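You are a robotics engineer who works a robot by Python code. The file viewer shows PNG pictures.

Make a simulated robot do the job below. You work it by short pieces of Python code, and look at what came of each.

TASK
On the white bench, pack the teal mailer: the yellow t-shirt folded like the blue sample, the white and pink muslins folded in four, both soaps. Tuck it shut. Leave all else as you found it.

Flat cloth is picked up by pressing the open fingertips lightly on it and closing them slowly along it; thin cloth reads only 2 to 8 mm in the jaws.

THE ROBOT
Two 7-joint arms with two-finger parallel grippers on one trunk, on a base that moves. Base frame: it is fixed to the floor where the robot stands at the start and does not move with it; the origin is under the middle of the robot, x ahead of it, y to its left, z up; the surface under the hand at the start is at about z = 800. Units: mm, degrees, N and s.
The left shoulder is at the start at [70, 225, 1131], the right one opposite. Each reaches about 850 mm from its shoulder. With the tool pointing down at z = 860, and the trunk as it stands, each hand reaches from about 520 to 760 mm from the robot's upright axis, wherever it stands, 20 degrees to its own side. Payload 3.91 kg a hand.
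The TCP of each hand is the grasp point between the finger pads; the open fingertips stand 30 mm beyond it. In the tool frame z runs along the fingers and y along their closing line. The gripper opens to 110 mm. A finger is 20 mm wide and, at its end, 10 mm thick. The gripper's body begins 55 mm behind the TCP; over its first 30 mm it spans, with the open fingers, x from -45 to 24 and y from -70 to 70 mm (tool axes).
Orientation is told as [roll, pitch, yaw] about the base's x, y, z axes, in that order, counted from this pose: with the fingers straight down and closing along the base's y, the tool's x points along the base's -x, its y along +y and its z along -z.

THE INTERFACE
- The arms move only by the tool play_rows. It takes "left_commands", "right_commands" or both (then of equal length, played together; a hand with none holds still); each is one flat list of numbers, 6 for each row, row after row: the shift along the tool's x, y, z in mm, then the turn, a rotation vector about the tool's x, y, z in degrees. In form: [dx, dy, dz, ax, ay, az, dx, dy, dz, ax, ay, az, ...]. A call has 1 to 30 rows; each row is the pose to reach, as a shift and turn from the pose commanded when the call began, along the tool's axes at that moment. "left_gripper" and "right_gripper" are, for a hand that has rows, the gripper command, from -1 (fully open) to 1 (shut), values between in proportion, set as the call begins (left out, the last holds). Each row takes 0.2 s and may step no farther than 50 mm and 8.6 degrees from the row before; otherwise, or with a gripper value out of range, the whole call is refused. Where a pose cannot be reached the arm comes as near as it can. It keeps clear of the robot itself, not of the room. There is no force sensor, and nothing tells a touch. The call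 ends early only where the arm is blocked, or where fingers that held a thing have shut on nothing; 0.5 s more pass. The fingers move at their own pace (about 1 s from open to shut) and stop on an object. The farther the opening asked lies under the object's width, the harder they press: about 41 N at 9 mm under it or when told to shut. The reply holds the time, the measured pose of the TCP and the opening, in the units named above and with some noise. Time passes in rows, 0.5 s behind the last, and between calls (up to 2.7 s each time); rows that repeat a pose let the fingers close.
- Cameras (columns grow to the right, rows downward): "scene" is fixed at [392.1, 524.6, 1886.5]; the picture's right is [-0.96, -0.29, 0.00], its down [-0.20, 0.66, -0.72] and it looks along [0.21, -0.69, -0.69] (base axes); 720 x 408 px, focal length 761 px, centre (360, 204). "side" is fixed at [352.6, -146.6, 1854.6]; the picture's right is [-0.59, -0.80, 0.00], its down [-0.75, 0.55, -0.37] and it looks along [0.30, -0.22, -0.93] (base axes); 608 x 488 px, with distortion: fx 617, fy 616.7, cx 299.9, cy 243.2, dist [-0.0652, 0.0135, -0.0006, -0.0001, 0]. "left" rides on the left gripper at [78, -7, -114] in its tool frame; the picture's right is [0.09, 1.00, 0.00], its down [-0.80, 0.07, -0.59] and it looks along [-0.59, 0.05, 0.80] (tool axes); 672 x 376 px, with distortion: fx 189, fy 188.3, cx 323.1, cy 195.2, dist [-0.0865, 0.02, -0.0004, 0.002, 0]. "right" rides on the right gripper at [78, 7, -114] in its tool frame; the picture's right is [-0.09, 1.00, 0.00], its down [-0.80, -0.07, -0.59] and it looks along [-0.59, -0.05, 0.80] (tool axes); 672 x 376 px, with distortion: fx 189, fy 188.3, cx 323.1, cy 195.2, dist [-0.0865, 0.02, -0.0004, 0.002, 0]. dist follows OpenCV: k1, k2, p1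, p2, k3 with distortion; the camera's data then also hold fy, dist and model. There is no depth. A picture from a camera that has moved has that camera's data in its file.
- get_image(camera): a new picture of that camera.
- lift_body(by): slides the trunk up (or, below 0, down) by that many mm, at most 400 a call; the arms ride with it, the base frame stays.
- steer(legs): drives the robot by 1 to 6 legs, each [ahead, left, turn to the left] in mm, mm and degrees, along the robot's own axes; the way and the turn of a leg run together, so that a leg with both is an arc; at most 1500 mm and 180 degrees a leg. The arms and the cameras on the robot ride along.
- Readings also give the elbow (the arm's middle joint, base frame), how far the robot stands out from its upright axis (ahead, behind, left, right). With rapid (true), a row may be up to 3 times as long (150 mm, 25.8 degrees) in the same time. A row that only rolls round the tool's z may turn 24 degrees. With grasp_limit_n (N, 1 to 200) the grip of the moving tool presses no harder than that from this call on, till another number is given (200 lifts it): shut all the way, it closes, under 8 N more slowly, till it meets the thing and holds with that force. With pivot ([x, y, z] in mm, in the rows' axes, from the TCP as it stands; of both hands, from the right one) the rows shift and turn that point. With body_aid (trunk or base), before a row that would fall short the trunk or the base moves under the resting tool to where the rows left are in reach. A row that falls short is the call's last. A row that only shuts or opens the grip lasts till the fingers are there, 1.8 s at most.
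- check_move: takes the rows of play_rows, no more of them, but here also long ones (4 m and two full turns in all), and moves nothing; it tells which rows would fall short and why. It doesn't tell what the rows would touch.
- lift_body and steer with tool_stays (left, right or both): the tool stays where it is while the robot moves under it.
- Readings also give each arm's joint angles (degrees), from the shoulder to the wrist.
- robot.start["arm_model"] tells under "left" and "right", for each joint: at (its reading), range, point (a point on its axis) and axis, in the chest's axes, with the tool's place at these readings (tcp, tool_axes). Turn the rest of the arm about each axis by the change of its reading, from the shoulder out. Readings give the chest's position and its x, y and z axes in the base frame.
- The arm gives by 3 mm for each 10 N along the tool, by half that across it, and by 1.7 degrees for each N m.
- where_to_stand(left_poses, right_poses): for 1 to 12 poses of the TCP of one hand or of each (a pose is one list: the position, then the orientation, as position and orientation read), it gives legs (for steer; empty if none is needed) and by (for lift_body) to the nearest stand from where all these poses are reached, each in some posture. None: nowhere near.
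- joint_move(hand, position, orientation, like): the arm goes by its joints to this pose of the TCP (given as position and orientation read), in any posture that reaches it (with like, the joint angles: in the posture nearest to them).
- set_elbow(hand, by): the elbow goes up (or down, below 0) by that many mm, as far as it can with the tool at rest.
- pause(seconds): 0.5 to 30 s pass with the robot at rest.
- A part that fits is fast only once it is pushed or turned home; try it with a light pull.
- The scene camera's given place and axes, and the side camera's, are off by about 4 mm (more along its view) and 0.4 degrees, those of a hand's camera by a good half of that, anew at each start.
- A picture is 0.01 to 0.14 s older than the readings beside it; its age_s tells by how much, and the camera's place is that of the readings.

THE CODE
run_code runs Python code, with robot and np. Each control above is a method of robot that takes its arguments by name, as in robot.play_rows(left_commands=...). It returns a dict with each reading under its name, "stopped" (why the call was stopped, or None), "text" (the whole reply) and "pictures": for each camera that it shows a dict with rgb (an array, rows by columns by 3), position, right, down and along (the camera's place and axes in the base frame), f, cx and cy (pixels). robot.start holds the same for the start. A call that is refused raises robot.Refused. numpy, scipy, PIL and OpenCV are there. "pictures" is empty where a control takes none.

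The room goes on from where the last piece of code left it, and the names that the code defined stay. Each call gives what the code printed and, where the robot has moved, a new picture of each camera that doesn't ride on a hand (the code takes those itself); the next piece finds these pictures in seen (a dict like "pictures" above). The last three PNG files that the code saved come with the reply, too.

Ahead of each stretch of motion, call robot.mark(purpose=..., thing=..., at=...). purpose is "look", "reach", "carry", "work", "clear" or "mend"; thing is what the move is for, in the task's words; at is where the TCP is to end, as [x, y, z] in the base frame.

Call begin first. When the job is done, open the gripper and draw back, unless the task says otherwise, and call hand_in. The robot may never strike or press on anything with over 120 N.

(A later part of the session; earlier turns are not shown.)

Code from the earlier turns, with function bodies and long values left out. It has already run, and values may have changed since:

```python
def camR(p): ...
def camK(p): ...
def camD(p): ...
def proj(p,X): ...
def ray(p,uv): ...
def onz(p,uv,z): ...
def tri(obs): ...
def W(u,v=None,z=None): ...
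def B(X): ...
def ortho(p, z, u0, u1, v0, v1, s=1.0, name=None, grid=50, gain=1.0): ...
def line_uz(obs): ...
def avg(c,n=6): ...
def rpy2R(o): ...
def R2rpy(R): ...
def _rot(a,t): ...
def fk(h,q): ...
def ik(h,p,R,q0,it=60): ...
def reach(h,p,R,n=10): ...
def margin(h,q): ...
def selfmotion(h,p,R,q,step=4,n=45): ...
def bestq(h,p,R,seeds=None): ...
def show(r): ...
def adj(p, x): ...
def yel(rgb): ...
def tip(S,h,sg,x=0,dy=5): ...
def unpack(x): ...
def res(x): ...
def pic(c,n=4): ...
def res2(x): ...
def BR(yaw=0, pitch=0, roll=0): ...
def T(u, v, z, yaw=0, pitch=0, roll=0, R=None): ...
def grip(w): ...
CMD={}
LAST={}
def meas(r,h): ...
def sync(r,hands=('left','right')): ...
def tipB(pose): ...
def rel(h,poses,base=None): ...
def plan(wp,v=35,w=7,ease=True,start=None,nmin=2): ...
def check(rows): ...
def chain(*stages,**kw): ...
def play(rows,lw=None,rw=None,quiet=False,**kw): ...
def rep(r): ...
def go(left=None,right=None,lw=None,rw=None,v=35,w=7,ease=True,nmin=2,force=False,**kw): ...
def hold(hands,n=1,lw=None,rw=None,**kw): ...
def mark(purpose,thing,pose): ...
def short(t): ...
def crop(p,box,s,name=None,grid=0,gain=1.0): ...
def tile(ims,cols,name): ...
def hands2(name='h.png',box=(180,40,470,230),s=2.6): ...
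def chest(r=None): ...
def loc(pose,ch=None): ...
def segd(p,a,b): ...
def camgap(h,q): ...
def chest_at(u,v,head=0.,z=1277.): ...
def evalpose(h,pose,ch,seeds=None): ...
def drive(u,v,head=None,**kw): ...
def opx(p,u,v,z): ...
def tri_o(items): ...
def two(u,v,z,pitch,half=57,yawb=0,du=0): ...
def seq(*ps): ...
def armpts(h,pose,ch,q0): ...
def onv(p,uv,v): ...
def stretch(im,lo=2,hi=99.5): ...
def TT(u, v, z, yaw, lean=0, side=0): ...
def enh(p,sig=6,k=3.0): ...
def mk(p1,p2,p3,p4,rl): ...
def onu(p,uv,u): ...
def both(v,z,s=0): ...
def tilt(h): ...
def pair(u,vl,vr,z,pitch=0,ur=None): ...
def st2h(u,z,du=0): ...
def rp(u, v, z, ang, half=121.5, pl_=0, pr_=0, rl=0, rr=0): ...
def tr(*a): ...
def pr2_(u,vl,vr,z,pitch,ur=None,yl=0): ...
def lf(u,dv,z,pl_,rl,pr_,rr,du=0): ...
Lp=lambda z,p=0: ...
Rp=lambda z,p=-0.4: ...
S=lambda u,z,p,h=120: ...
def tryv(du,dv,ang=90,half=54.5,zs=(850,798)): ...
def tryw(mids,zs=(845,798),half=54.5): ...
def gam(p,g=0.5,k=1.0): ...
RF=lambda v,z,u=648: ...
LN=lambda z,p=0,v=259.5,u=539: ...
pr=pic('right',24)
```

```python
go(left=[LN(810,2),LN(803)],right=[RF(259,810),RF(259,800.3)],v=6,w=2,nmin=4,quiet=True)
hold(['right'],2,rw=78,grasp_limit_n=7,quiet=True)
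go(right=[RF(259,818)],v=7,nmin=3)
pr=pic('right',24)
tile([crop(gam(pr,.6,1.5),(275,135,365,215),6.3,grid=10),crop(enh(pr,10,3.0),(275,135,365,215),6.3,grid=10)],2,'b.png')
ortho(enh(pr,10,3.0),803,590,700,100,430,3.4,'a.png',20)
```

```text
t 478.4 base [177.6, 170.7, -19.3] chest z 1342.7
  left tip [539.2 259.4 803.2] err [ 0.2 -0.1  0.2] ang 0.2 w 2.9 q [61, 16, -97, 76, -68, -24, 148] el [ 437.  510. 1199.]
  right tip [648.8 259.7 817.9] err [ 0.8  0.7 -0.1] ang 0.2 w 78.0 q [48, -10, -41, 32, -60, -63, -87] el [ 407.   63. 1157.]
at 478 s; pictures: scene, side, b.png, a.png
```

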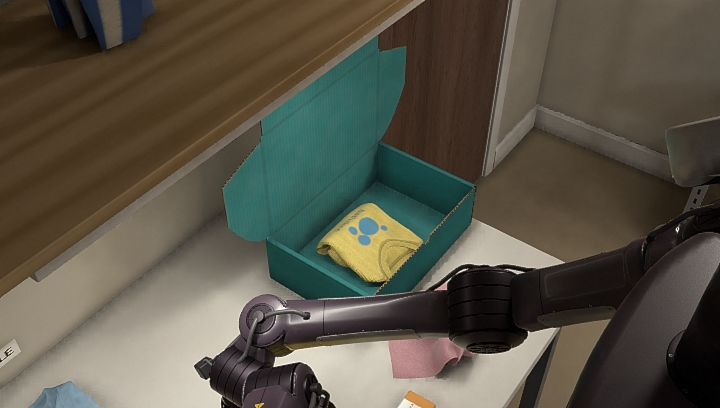

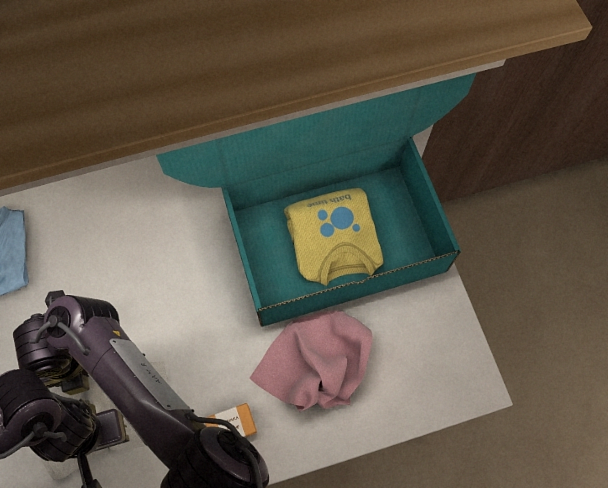

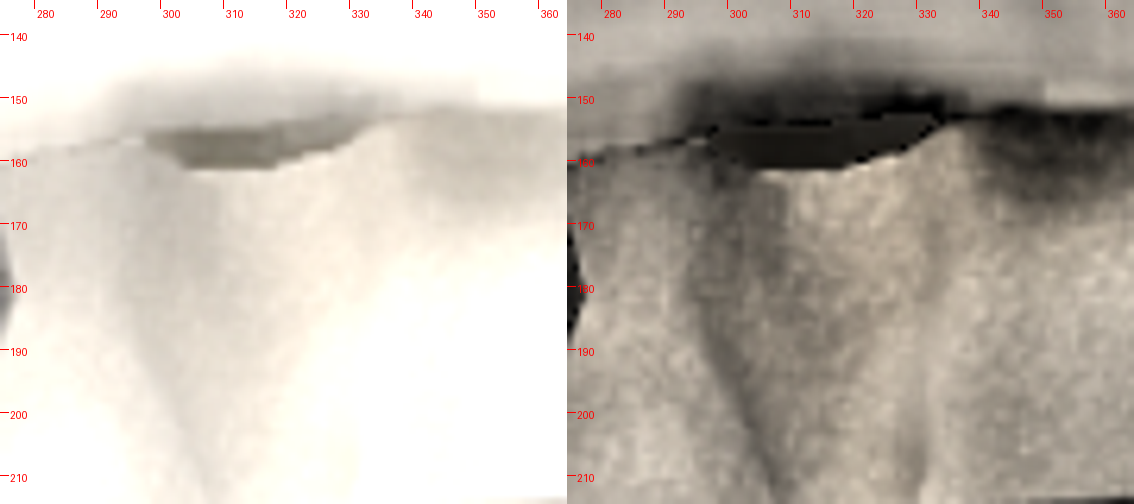

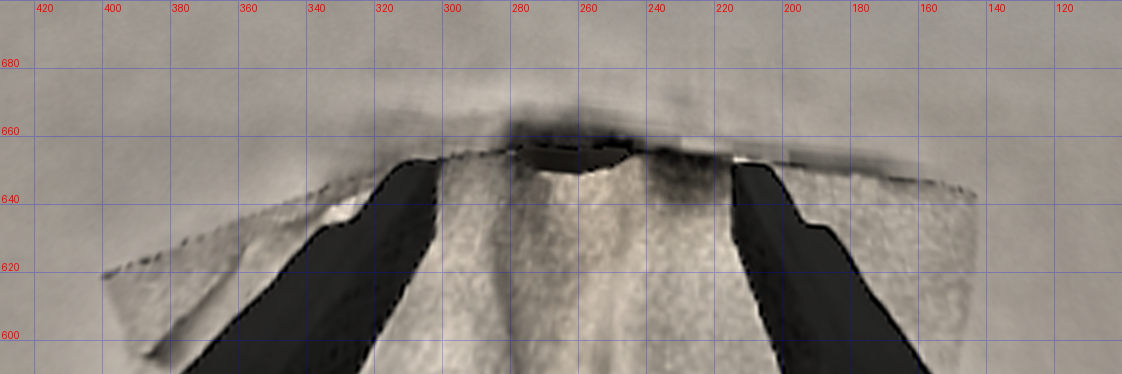

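```python
go(right=[RF(262,816,647.5),RF(262,808,647.5),RF(262,800.3,647.5)],rw=41,v=[1.2,4,4],nmin=7,grasp_limit_n=7,quiet=True)
pr=pic('right',16); c1=crop(gam(pr,.8,1.3),(275,135,365,215),6.3,grid=10); rep(LAST['r'])
c1.save('b.png')
```

```text
t 483.0 base [177.6, 170.7, -19.3] chest z 1342.8
  left tip [538.9 259.4 803.5] err [-0.1 -0.1  0.5] ang 0.3 w 2.9 q [61, 16, -97, 76, -68, -24, 148] el [ 437.  510. 1200.]
  right tip [648.3 262.7 802.2] err [0.8 0.7 1.9] ang 0.3 w 41.1 q [48, -11, -41, 28, -54, -62, -93] el [ 405.   69. 1157.]
at 483 s; pictures: scene, side, b.png
```

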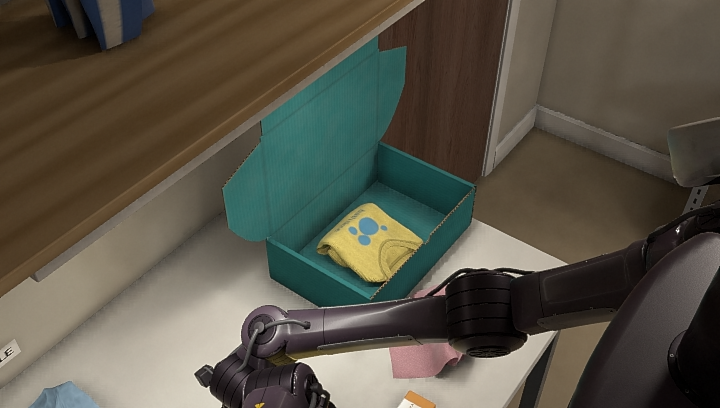

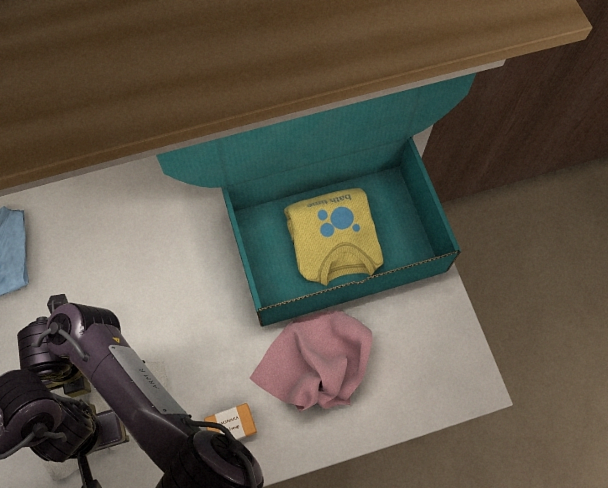

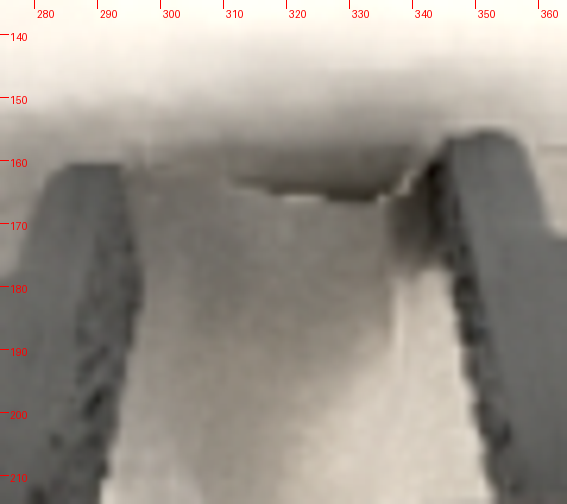

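```python
hold(['right'],2,rw=26,grasp_limit_n=7)
pr=pic('right',24); c2=crop(gam(pr,.7,1.4),(285,145,355,190),10,grid=10); c2.save('b.png')
```

```text
t 485.4 base [177.6, 170.7, -19.3] chest z 1342.7
  left tip [539.  259.4 803.2] err [ 0.  -0.1  0.2] ang 0.2 w 2.9 q [61, 16, -97, 76, -68, -24, 148] el [ 437.  510. 1199.]
  right tip [648.4 262.8 802.3] err [0.9 0.8 2. ] ang 0.2 w 26.7 q [47, -11, -41, 29, -54, -62, -92] el [ 405.   68. 1157.]
at 485 s; pictures: scene, side, b.png
```

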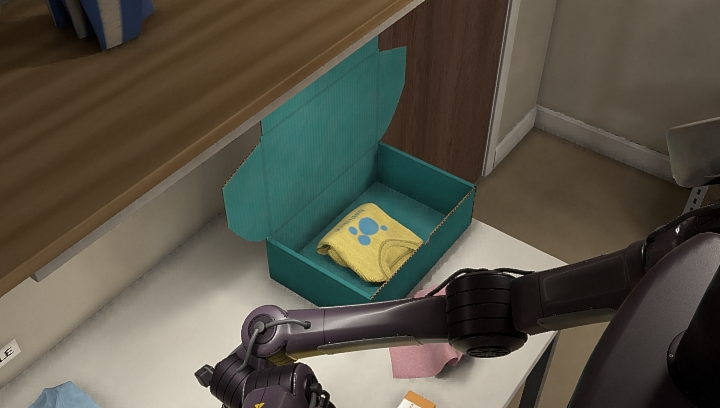

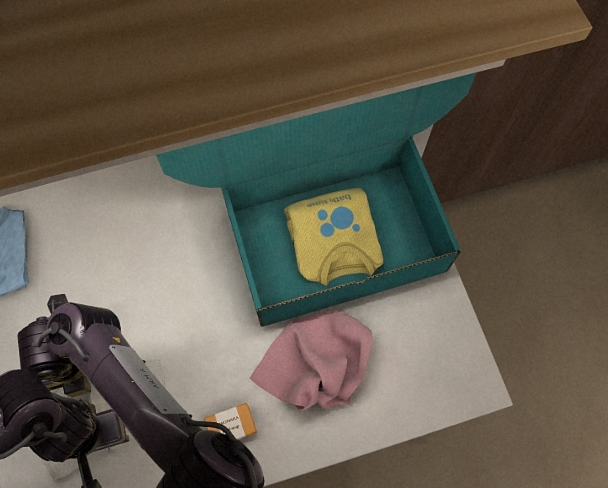

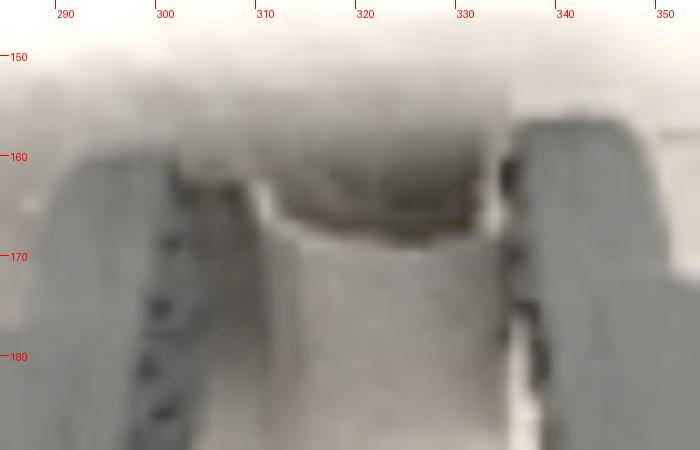

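```python
RR=lambda v,z,r,u=647.5: T(u,v,z,yaw=180,roll=r)
go(right=[RR(261,809.5,-9)],v=4,w=3,nmin=3)
pr=pic('right',24); c2=crop(gam(pr,.7,1.4),(285,145,355,190),10,grid=10); c2.save('b.png')
```

```text
t 486.6 base [177.6, 170.7, -19.3] chest z 1342.7
  left tip [539.1 259.5 803.3] err [ 0.1 -0.   0.3] ang 0.2 w 2.9 q [61, 16, -97, 76, -68, -24, 148] el [ 437.  510. 1199.]
  right tip [648.3 262.2 807. ] err [ 0.8  1.2 -2.5] ang 2.7 w 25.7 q [50, -15, -43, 23, -51, -66, -93] el [ 409.   89. 1171.]
at 487 s; pictures: scene, side, b.png
```

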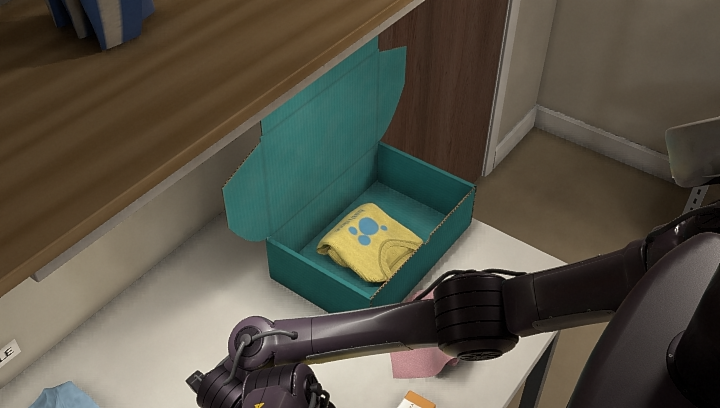

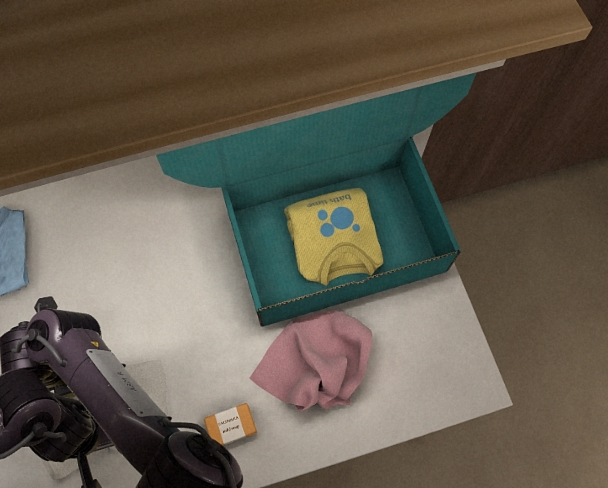

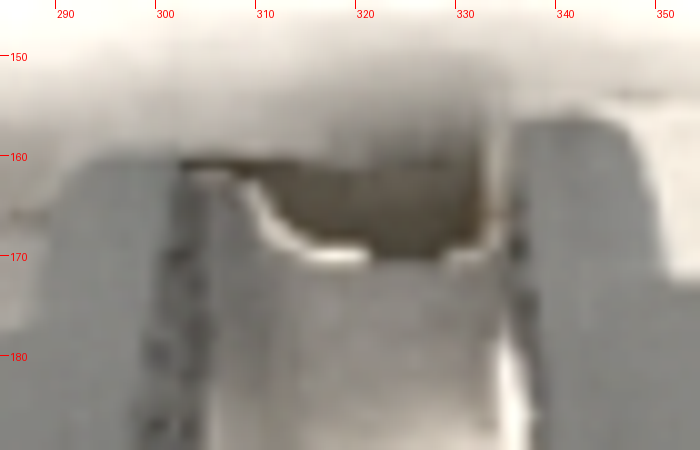

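```python
CMD['right']=RR(262,807.5,-6)
sync(LAST['r'],['right'])
hold(['right'],5,rw=0,grasp_limit_n=7)
pr=pic('right',24); c2=crop(gam(pr,.7,1.4),(285,145,355,190),10,grid=10); c2.save('b.png')
```

```text
t 488.7 base [177.6, 170.7, -19.3] chest z 1342.7
  left tip [539.1 259.5 803.2] err [ 0.1 -0.   0.2] ang 0.2 w 2.9 q [61, 16, -97, 76, -68, -24, 148] el [ 437.  510. 1199.]
  right tip [648.2 262.1 806.8] err [-0.1 -0.1 -0.2] ang 0.0 w 14.6 q [50, -15, -43, 23, -51, -66, -93] el [ 409.   89. 1171.]
at 489 s; pictures: scene, side, b.png
```

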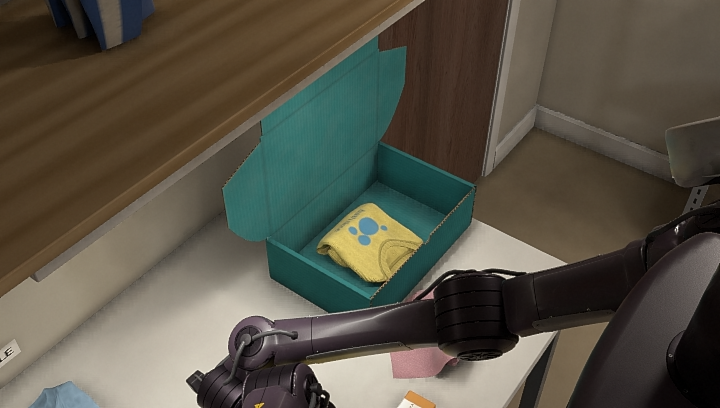

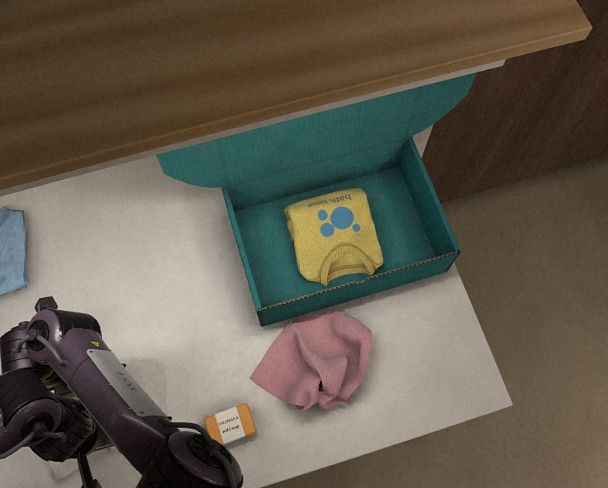

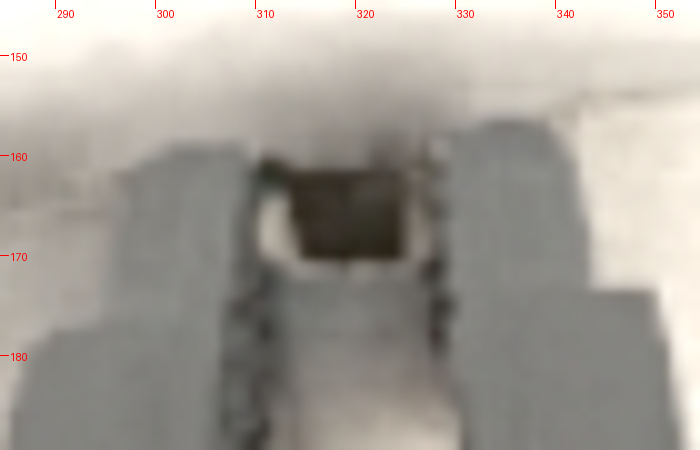

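```python
go(right=[RF(262,800.3,647.5)],rw=22,v=3,w=2,nmin=4,grasp_limit_n=7,quiet=True)
hold(['right'],3,rw=54,grasp_limit_n=7)
pr=pic('right',24); c2=crop(gam(pr,.7,1.4),(275,140,365,190),10,grid=10); c2.save('b.png')
ortho(enh(pr,10,3.0),803,590,700,100,430,3.4,'a.png',20)
```

```text
t 491.3 base [177.6, 170.7, -19.3] chest z 1342.7
  left tip [539.1 259.3 803.3] err [ 0.1 -0.2  0.3] ang 0.2 w 2.9 q [61, 16, -97, 76, -68, -24, 148] el [ 437.  510. 1199.]
  right tip [648.  261.8 802.2] err [ 0.5 -0.2  1.9] ang 0.0 w 53.6 q [47, -11, -42, 29, -55, -61, -91] el [ 405.   67. 1156.]
at 491 s; pictures: scene, side, b.png, a.png
```

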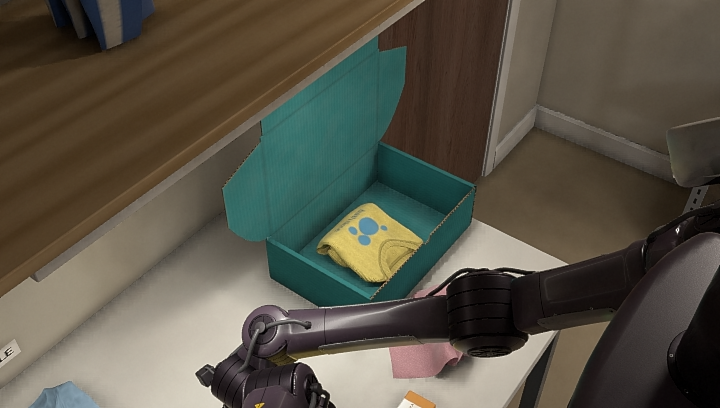

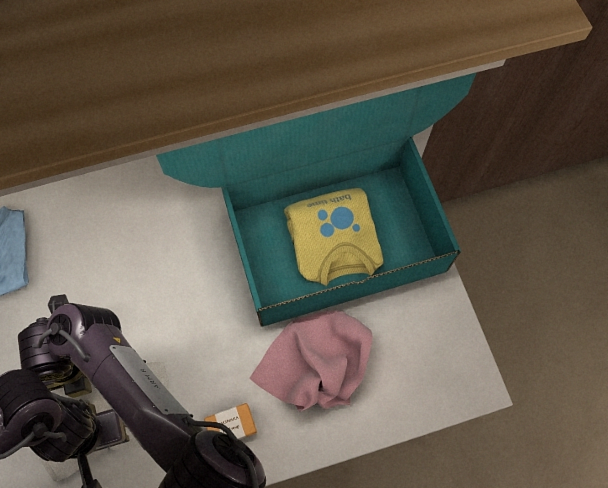

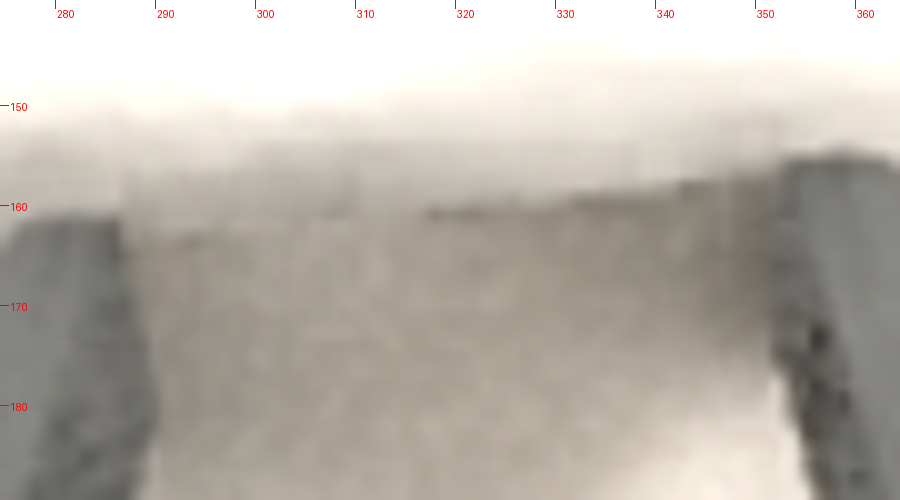

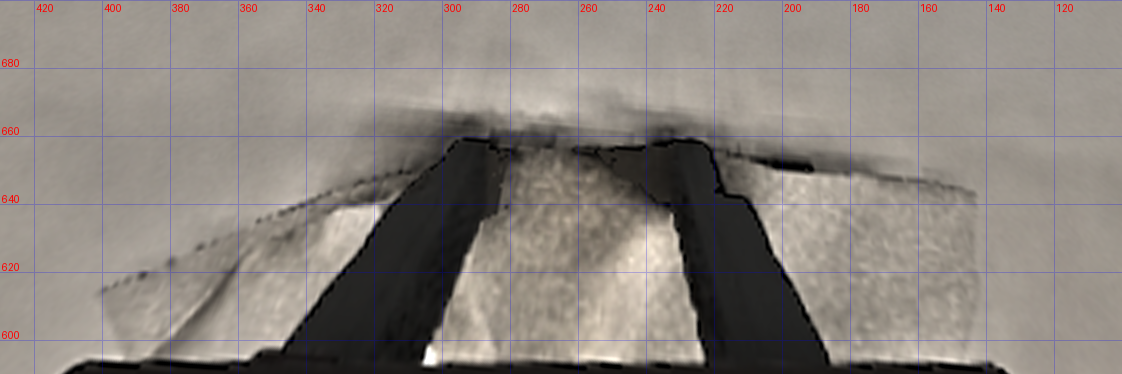

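```python
hold(['right'],2,rw=44,grasp_limit_n=7)
pr=pic('right',30); tile([crop(gam(pr,.9,1.3),(275,145,365,185),11,grid=10),crop(enh(pr,6,3.),(275,145,365,185),11,grid=10)],1,'b.png')
ortho(enh(pr,10,3.0),803,590,700,100,430,3.4,'a.png',20)
```

```text
t 493.7 base [177.6, 170.7, -19.3] chest z 1342.7
  left tip [539.  259.3 803.3] err [-0.  -0.2  0.3] ang 0.2 w 2.9 q [61, 16, -97, 76, -68, -24, 148] el [ 437.  510. 1199.]
  right tip [647.7 262.  802.2] err [0.2 0.  1.9] ang 0.4 w 42.8 q [47, -11, -42, 29, -55, -61, -91] el [ 406.   67. 1156.]
at 494 s; pictures: scene, side, b.png, a.png
```

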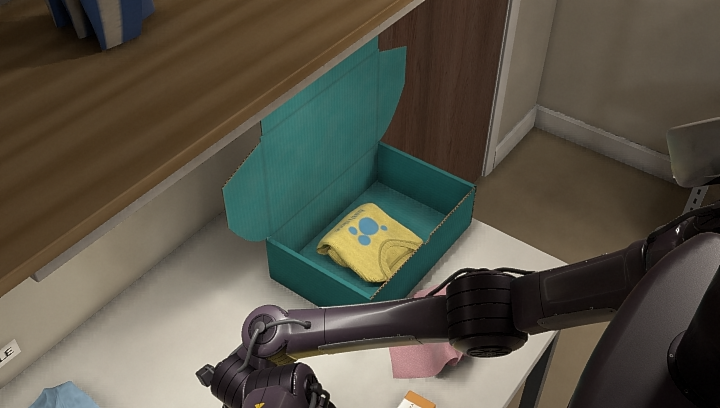

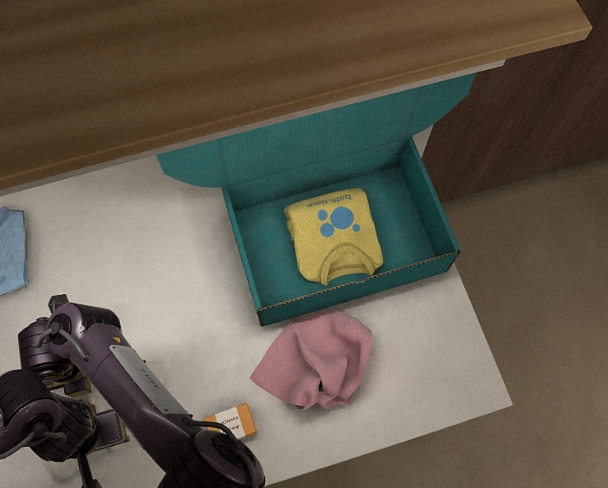

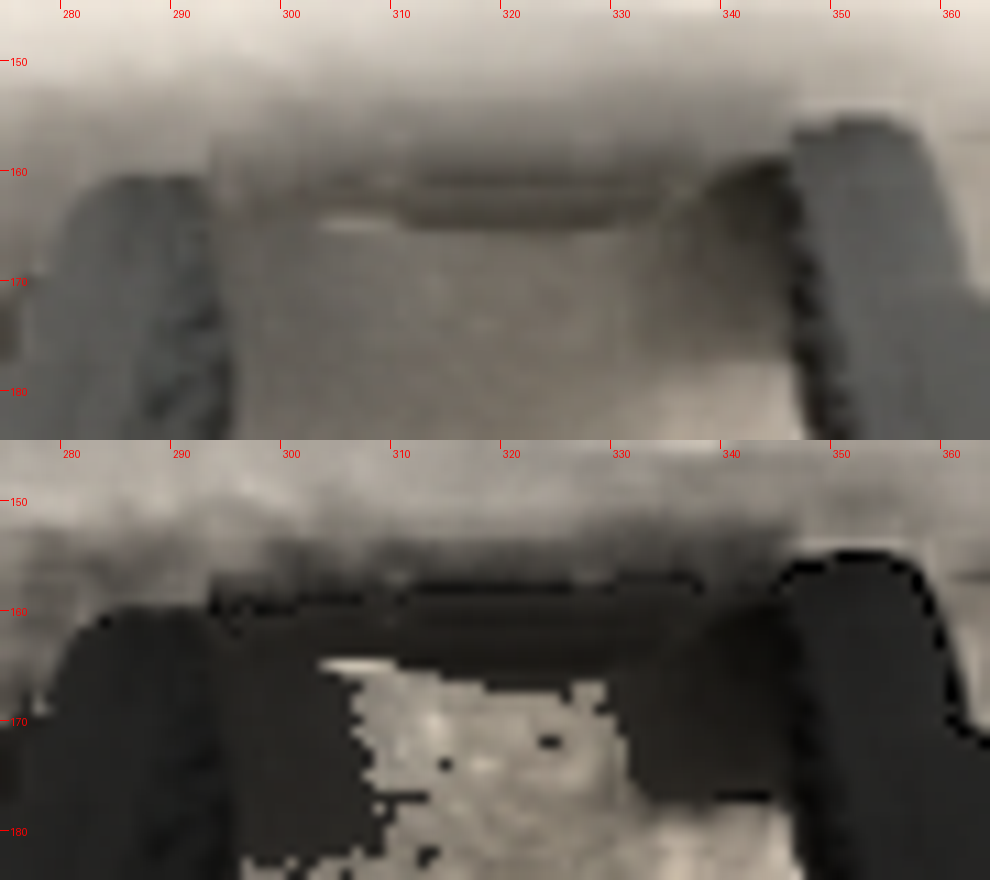

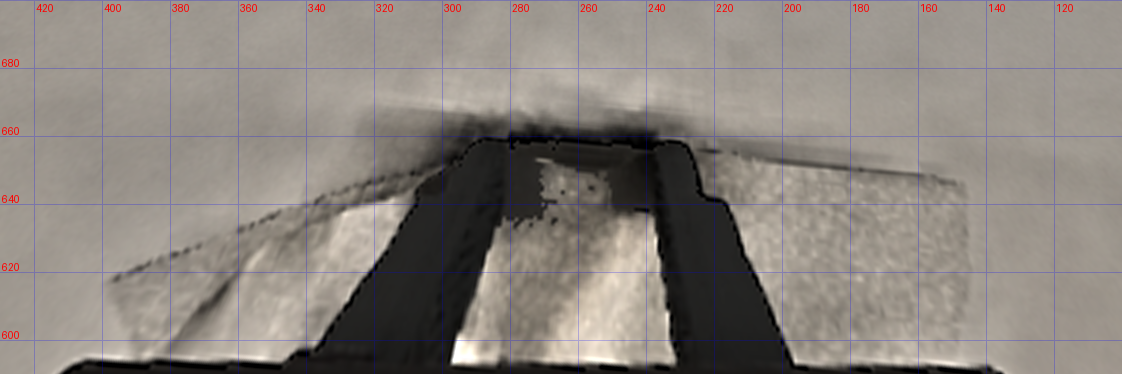

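```python
go(right=[RF(262,810,647.5),RF(265,816,647.5)],v=6,nmin=2,quiet=True)
go(right=[RF(268,816,647.5),RF(268,808,647.5),RF(268,800.3,647.5)],rw=33.5,v=[1.5,4,4],nmin=6,grasp_limit_n=7)
pr=pic('right',30); tile([crop(gam(pr,.9,1.3),(275,145,365,185),11,grid=10)],1,'b.png')
```

```text
t 497.3 base [177.6, 170.7, -19.3] chest z 1342.8
  left tip [538.9 259.5 803.4] err [-0.1 -0.   0.4] ang 0.3 w 2.9 q [61, 16, -97, 76, -68, -24, 148] el [ 437.  510. 1200.]
  right tip [647.6 267.9 802.2] err [ 0.1 -0.1  1.9] ang 0.2 w 32.6 q [48, -12, -42, 28, -54, -61, -92] el [ 406.   72. 1159.]
at 497 s; pictures: scene, side, b.png
```

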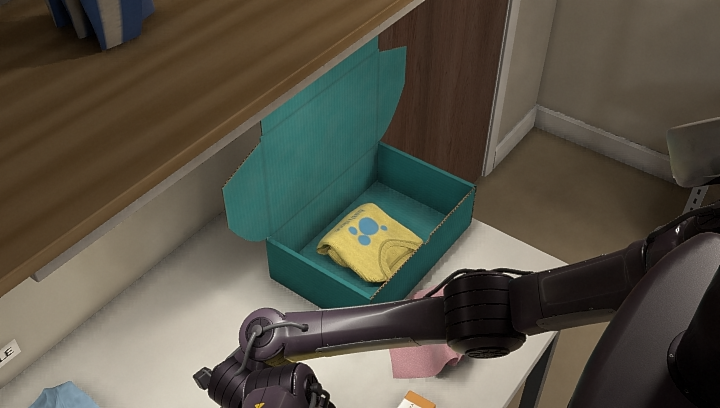

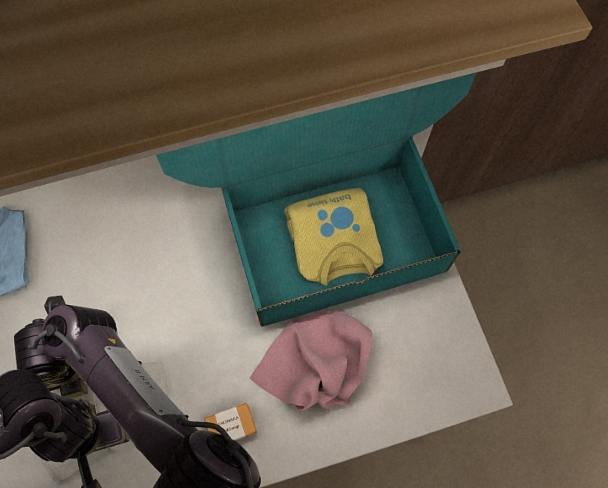

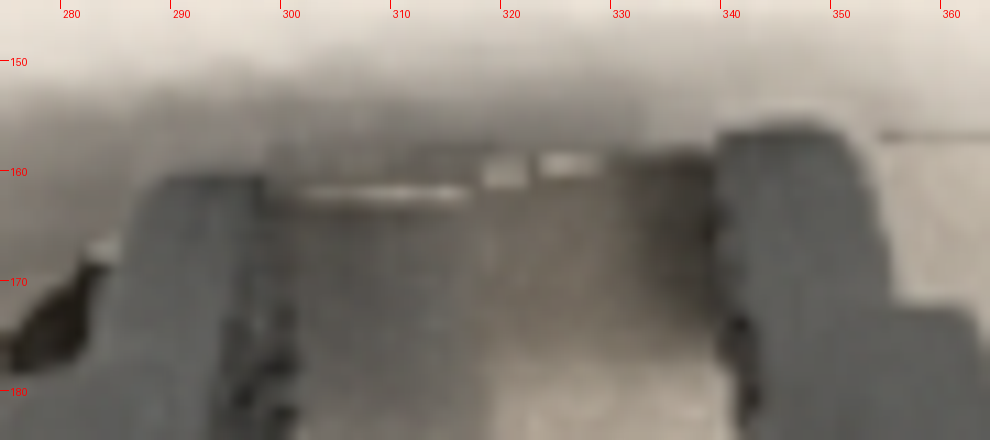

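```python
pr0=pic('right',12)
hold(['right'],6,rw=0,grasp_limit_n=7)
pr=pic('right',30); tile([crop(gam(pr,.9,1.3),(275,145,365,185),11,grid=10)],1,'b.png')
tile([ortho(enh(p,10,3.0),803,590,680,100,430,3.4,None,20) for p in (pr0,pr)],1,'a.png')
```

```text
t 501.5 base [177.6, 170.7, -19.3] chest z 1342.7
  left tip [538.9 259.4 803.3] err [-0.1 -0.1  0.3] ang 0.2 w 2.9 q [61, 16, -97, 76, -68, -24, 148] el [ 437.  510. 1199.]
  right tip [647.6 268.6 802.2] err [0.1 0.6 1.9] ang 0.3 w 2.4 q [48, -12, -42, 27, -54, -61, -92] el [ 407.   74. 1160.]
at 502 s; pictures: scene, side, b.png, a.png
```

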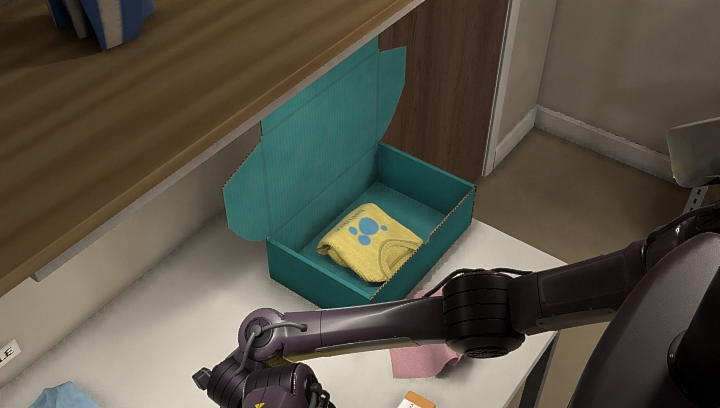

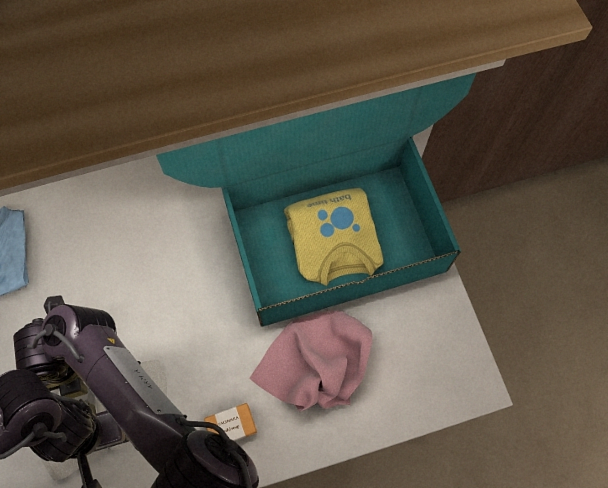

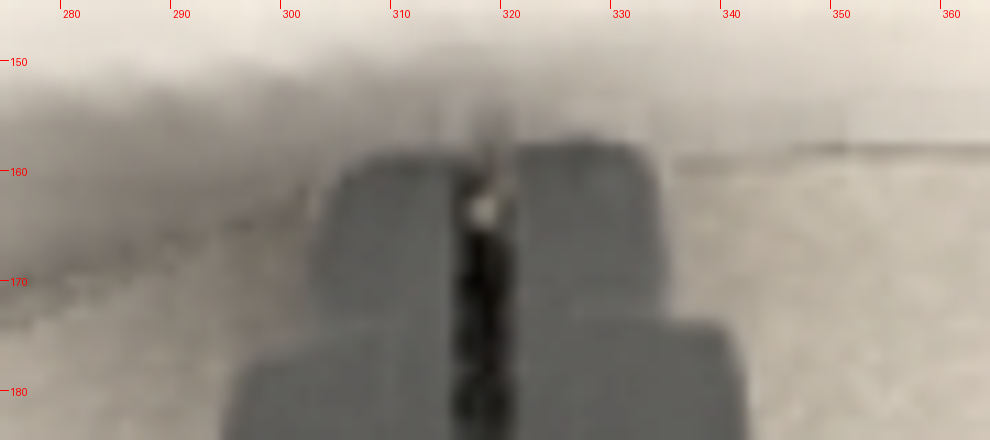

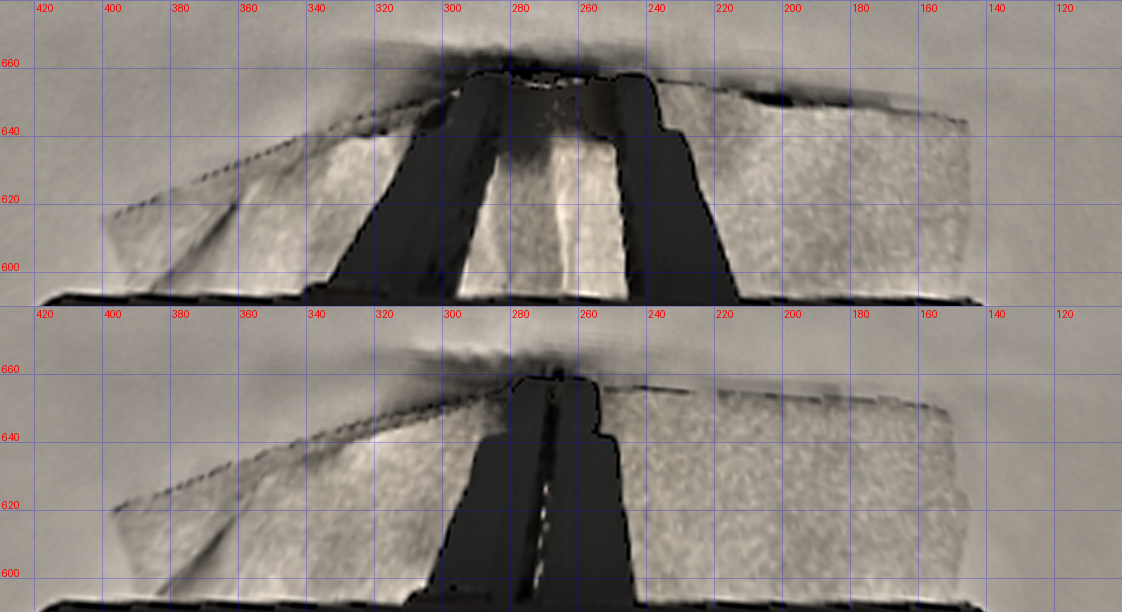

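```python
hold(['left','right'],3,lw=0,rw=0,grasp_limit_n=22,quiet=True)
mark('work','white muslin',RF(266,862,648))
go(left=[LN(812),LN(845,0,262)],right=[RF(267,825,647.5),RF(265,862,648)],v=12,nmin=5)
pr=pic('right',16);pl=pic('left',8)
tile([crop(gam(pr,.8,1.2),(220,110,420,220),5.5,grid=20),crop(enh(pl,8,2),(220,110,420,220),5.5,grid=20)],1,'b.png')
```

```text
t 504.1 base [177.6, 170.7, -19.3] chest z 1342.7
  left tip [539.6 262.2 844.7] err [ 0.6  0.2 -0.3] ang 0.2 w 2.9 q [64, 18, -94, 83, -74, -23, 152] el [ 441.  523. 1215.]
  right tip [648.1 264.3 862.4] err [ 0.1 -0.7  0.4] ang 0.3 w 2.2 q [48, -11, -35, 38, -71, -70, -78] el [ 409.   63. 1159.]
at 504 s; pictures: scene, side, b.png
```

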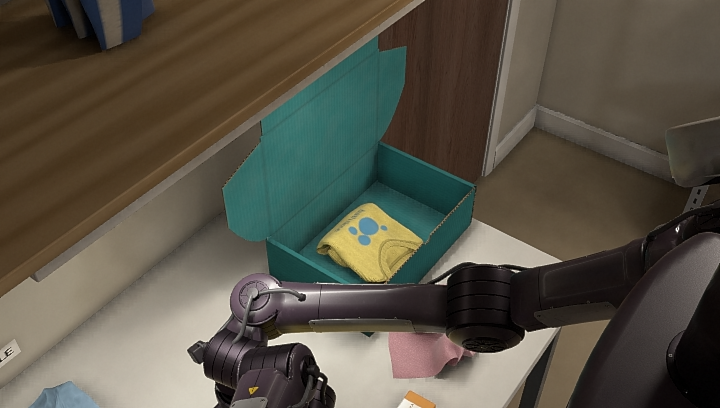

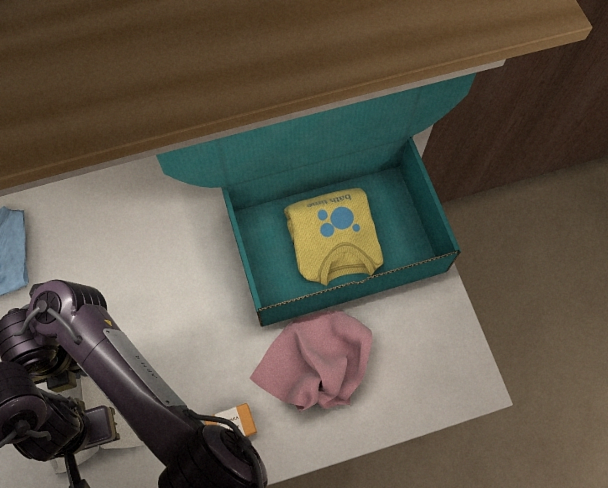

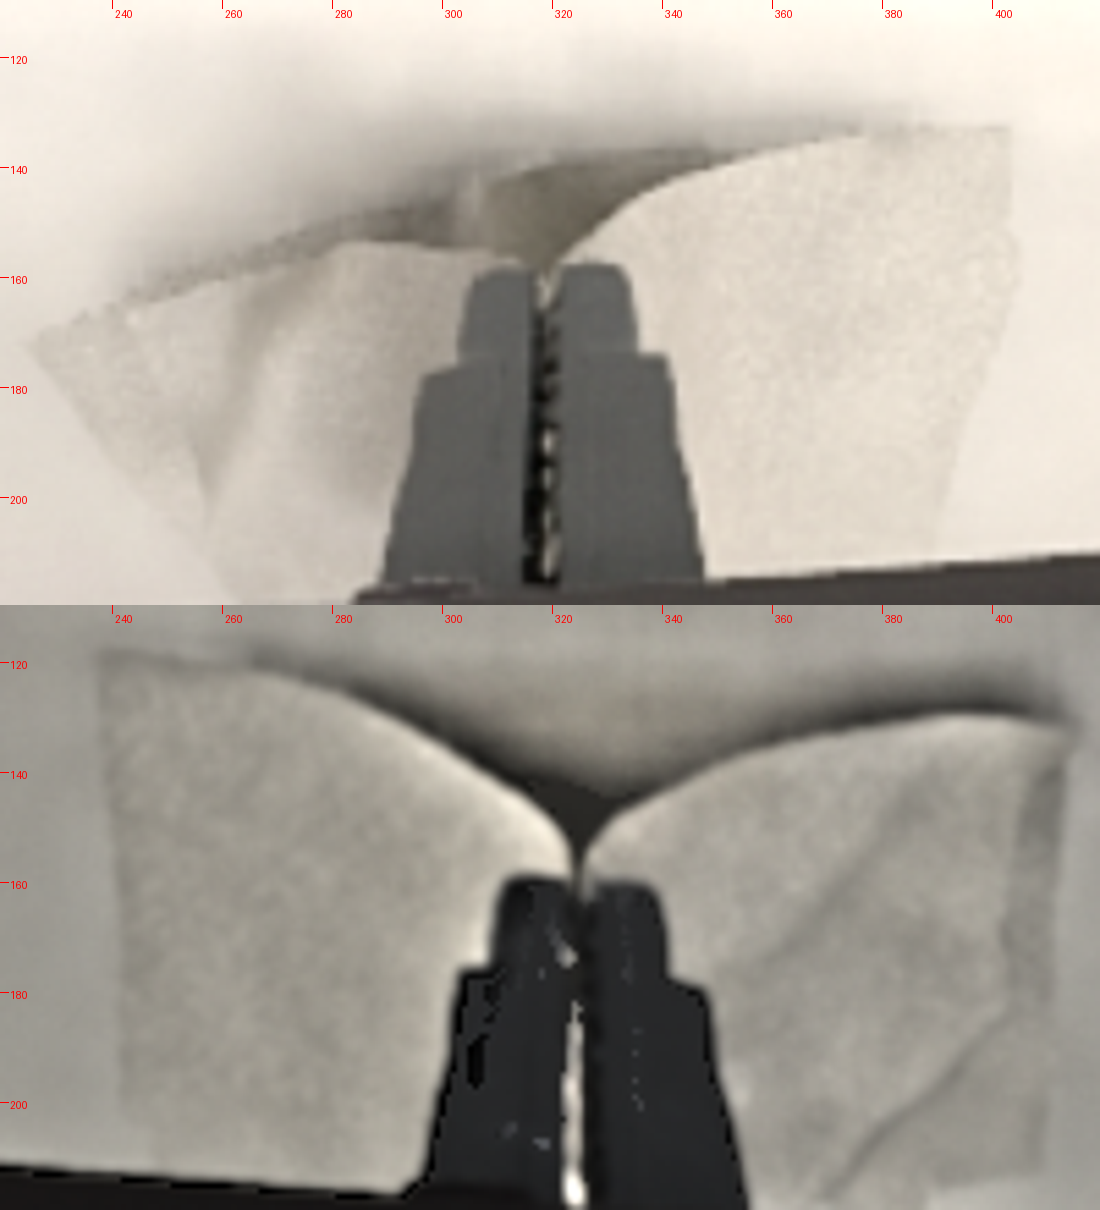

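```python
wp=seq({'left':LN(822,0,261),'right':RF(265,832,648)},rp(592,263,806,86,54.5),rp(560,259,805,58,54.5),rp(525,254,805,28,54.5),rp(497,250,804,0,54.5))
rows=plan(wp,v=[16,14,14,14,14],w=4.5); print(len(rows['left']),short(check(rows)))
```

```text
25 every row is in reach
at 504 s; pictures: scene, side
```

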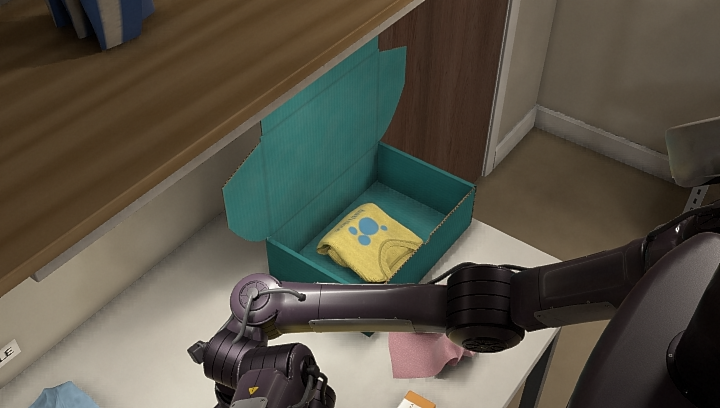

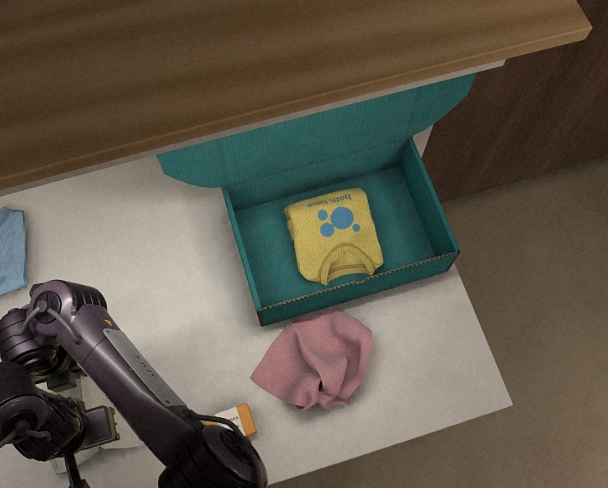

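```python
SE={'left':[[78,33,-125,96,-49,-14,54],[40,30,-40,90,-30,-40,60],[10,20,-20,100,0,0,90]],'right':[[76,20,-123,96,-53,-17,82],[40,10,-40,90,-30,-40,60],[10,10,-20,100,0,0,90]]}
for ub,zc in [(60,1342),(20,1342),(-20,1342),(-60,1342),(-20,1250),(-60,1250)]:
    ch=chest_at(ub,250,-19.5,zc)
    for p in (45,55):
        P=two(403,250,802,p,54.5)
        print(ub,zc,p,[evalpose(h,P[h],ch,SE[h]) for h in P])
ch=chest_at(150,-205,-19.5,1342)
for a in [(640,1165,45),(700,1165,40),(700,1090,35),(770,1020,30),(837,950,30),(800,920,24),(725,855,15)]:
    P=two(a[0],-205,a[1],a[2],54.5); print(a,[evalpose(h,P[h],ch,SE[h]) for h in P])
```

```text
60 1342 45 ['34 [-26, 12, -49, 101, 48, -26, -87]', '35 [-26, 12, -49, 102, 48, -27, -86]']
60 1342 55 ['34 [-28, 12, -50, 96, 49, -12, -83]', '34 [-28, 12, -49, 96, 48, -11, -83]']
20 1342 45 ['35 [-17, 14, -52, 98, 48, -33, -81]', '36 [-17, 15, -52, 99, 48, -33, -80]']
20 1342 55 ['35 [-20, 13, -51, 94, 49, -17, -80]', '35 [-20, 13, -51, 94, 48, -17, -80]']
-20 1342 45 ['40 [34, 29, -107, 95, 44, -63, -25]', '39 [34, 30, -107, 95, 44, -63, -24]']
-20 1342 55 ['35 [-13, 13, -52, 90, 47, -22, -77]', '36 [-13, 14, -53, 91, 48, -22, -75]']
-60 1342 45 ['48 [29, 29, -94, 91, 35, -59, -27]', '48 [28, 29, -93, 91, 35, -58, -28]']
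-60 1342 55 ['37 [-5, 14, -56, 86, 46, -27, -71]', '37 [-5, 14, -55, 86, 46, -27, -71]']
-20 1250 45 ['32 [44, 33, -111, 112, 52, -75, -33]', '31 [43, 34, -110, 112, 52, -74, -34]']
-20 1250 55 ['33 [-20, 11, -48, 109, 51, -28, -94]', '33 [-20, 11, -48, 110, 51, -28, -94]']
-60 1250 45 ['36 [25, 32, -84, 107, 47, -67, -50]', '36 [23, 32, -82, 107, 47, -66, -52]']
-60 1250 55 ['33 [-12, 11, -48, 105, 49, -33, -91]', '34 [-12, 12, -48, 105, 49, -33, -90]']
(640, 1165, 45) ['16 [133, 15, -119, 127, -67, -19, 109]', '16 [132, 17, -118, 128, -68, -20, 108]']
(700, 1165, 40) ['24 [131, 17, -122, 114, -60, -12, 93]', '23 [130, 18, -122, 114, -60, -12, 93]']
(700, 1090, 35) ['23 [117, 18, -121, 109, -60, -17, 89]', '24 [119, 18, -123, 110, -59, -17, 89]']
(770, 1020, 30) ['28 [102, 16, -118, 86, -56, -15, 70]', '27 [102, 16, -119, 87, -55, -15, 70]']
(837, 950, 30) ['34 [53, 11, -51, 60, -50, -57, 2]', '34 [53, 11, -51, 60, -50, -56, 2]']
(800, 920, 24) ['31 [84, 10, -113, 62, -52, -13, 54]', '32 [85, 10, -114, 63, -52, -13, 54]']
(725, 855, 15) ['31 [80, 10, -116, 67, -53, -11, 58]', '31 [79, 11, -115, 67, -53, -12, 57]']
at 504 s; pictures: none, as the robot has not moved
```

```python
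mark('mend','white muslin',wp['right'][-1])
play(rows)
pl=pic('left',8);pr=pic('right',8);pd=pic('side',8)
a=ortho(enh(pr,8,2.0),803,350,660,120,300,3,None,20);b=ortho(enh(pl,8,2.0),803,350,660,200,380,3,None,20)
tile([b,a],2,'a.png')
```

```text
t 510.3 base [177.6, 170.7, -19.3] chest z 1342.3
  left tip [497.1 304.1 804.4] err [ 0.1 -0.4  0.4] ang 0.1 w 2.9 q [73, 22, -117, 92, -57, -17, 68] el [ 449.  543. 1251.]
  right tip [496.5 195.1 804.3] err [-0.5 -0.4  0.3] ang 0.1 w 2.0 q [2, -1, -24, 88, -48, -90, -18] el [ 209.   10. 1043.]
at 510 s; pictures: scene, side, a.png
```

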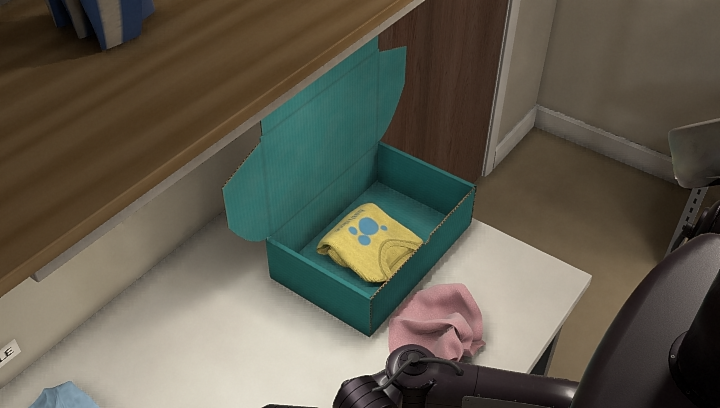

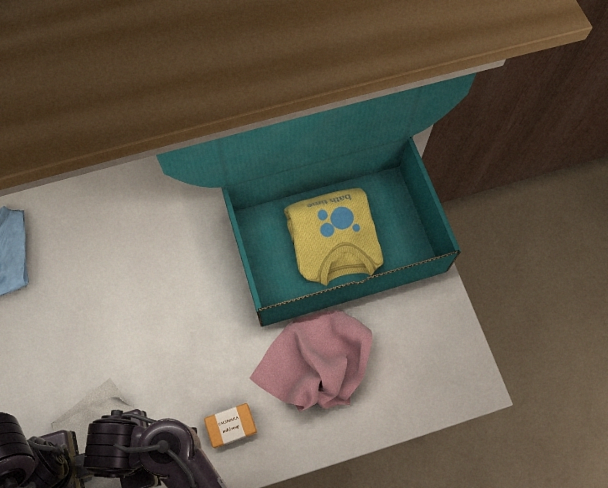

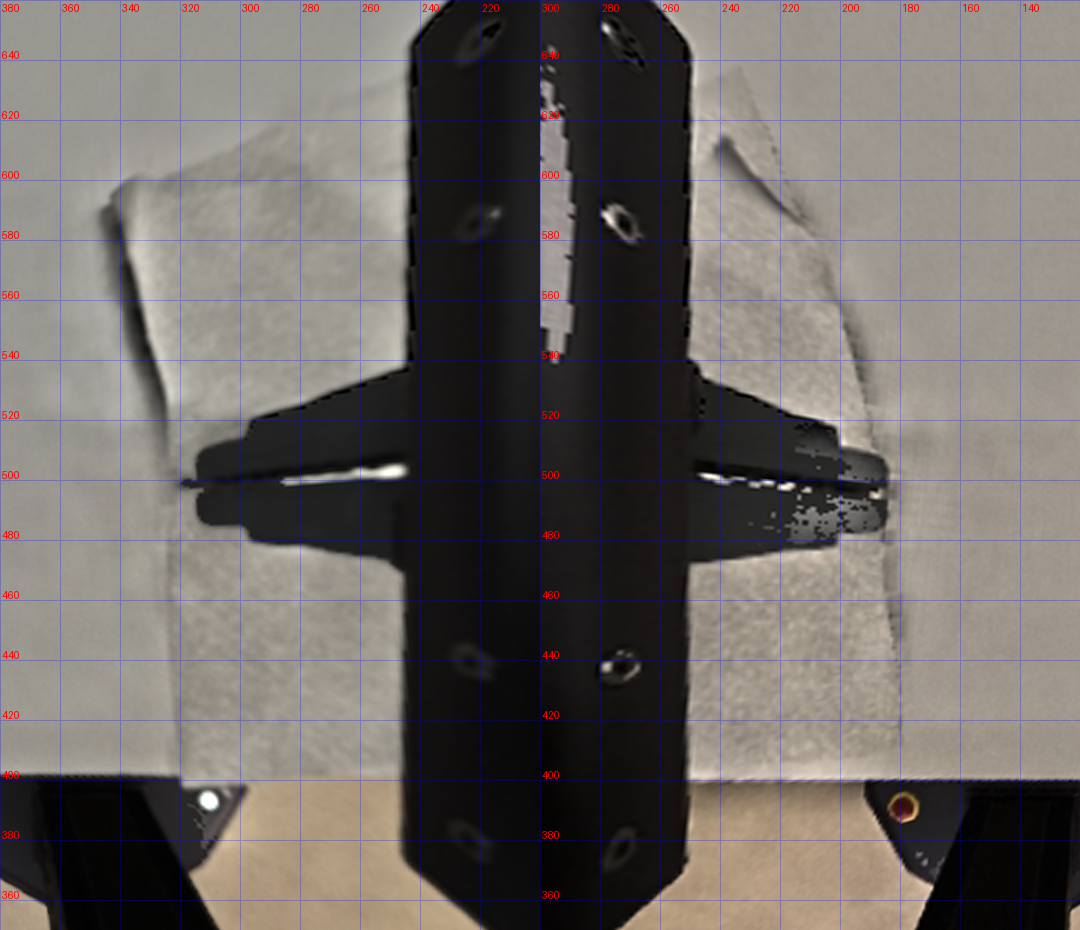

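```python
go(**seq(pair(497,304.5,195.5,800.0,0,ur=482)),v=7,nmin=3,quiet=True)
hold(['left','right'],5,lw=78,rw=50,grasp_limit_n=7)
pl=pic('left',8);pr=pic('right',8);pd=pic('side',8)
a=ortho(enh(pr,8,2.0),803,340,660,120,300,3,None,20);b=ortho(enh(pl,8,2.0),803,340,660,200,380,3,None,20)
tile([b,a],2,'a.png')
```

```text
t 513.2 base [177.6, 170.7, -19.3] chest z 1341.8
  left tip [497.6 303.3 801.3] err [ 0.6 -1.2  1.3] ang 0.1 w 77.5 q [74, 22, -118, 91, -56, -16, 69] el [ 451.  541. 1252.]
  right tip [481.2 195.9 802.8] err [-0.8  0.4  2.8] ang 0.4 w 50.0 q [0, 0, -25, 91, -48, -90, -17] el [ 196.    3. 1042.]
at 513 s; pictures: scene, side, a.png
```

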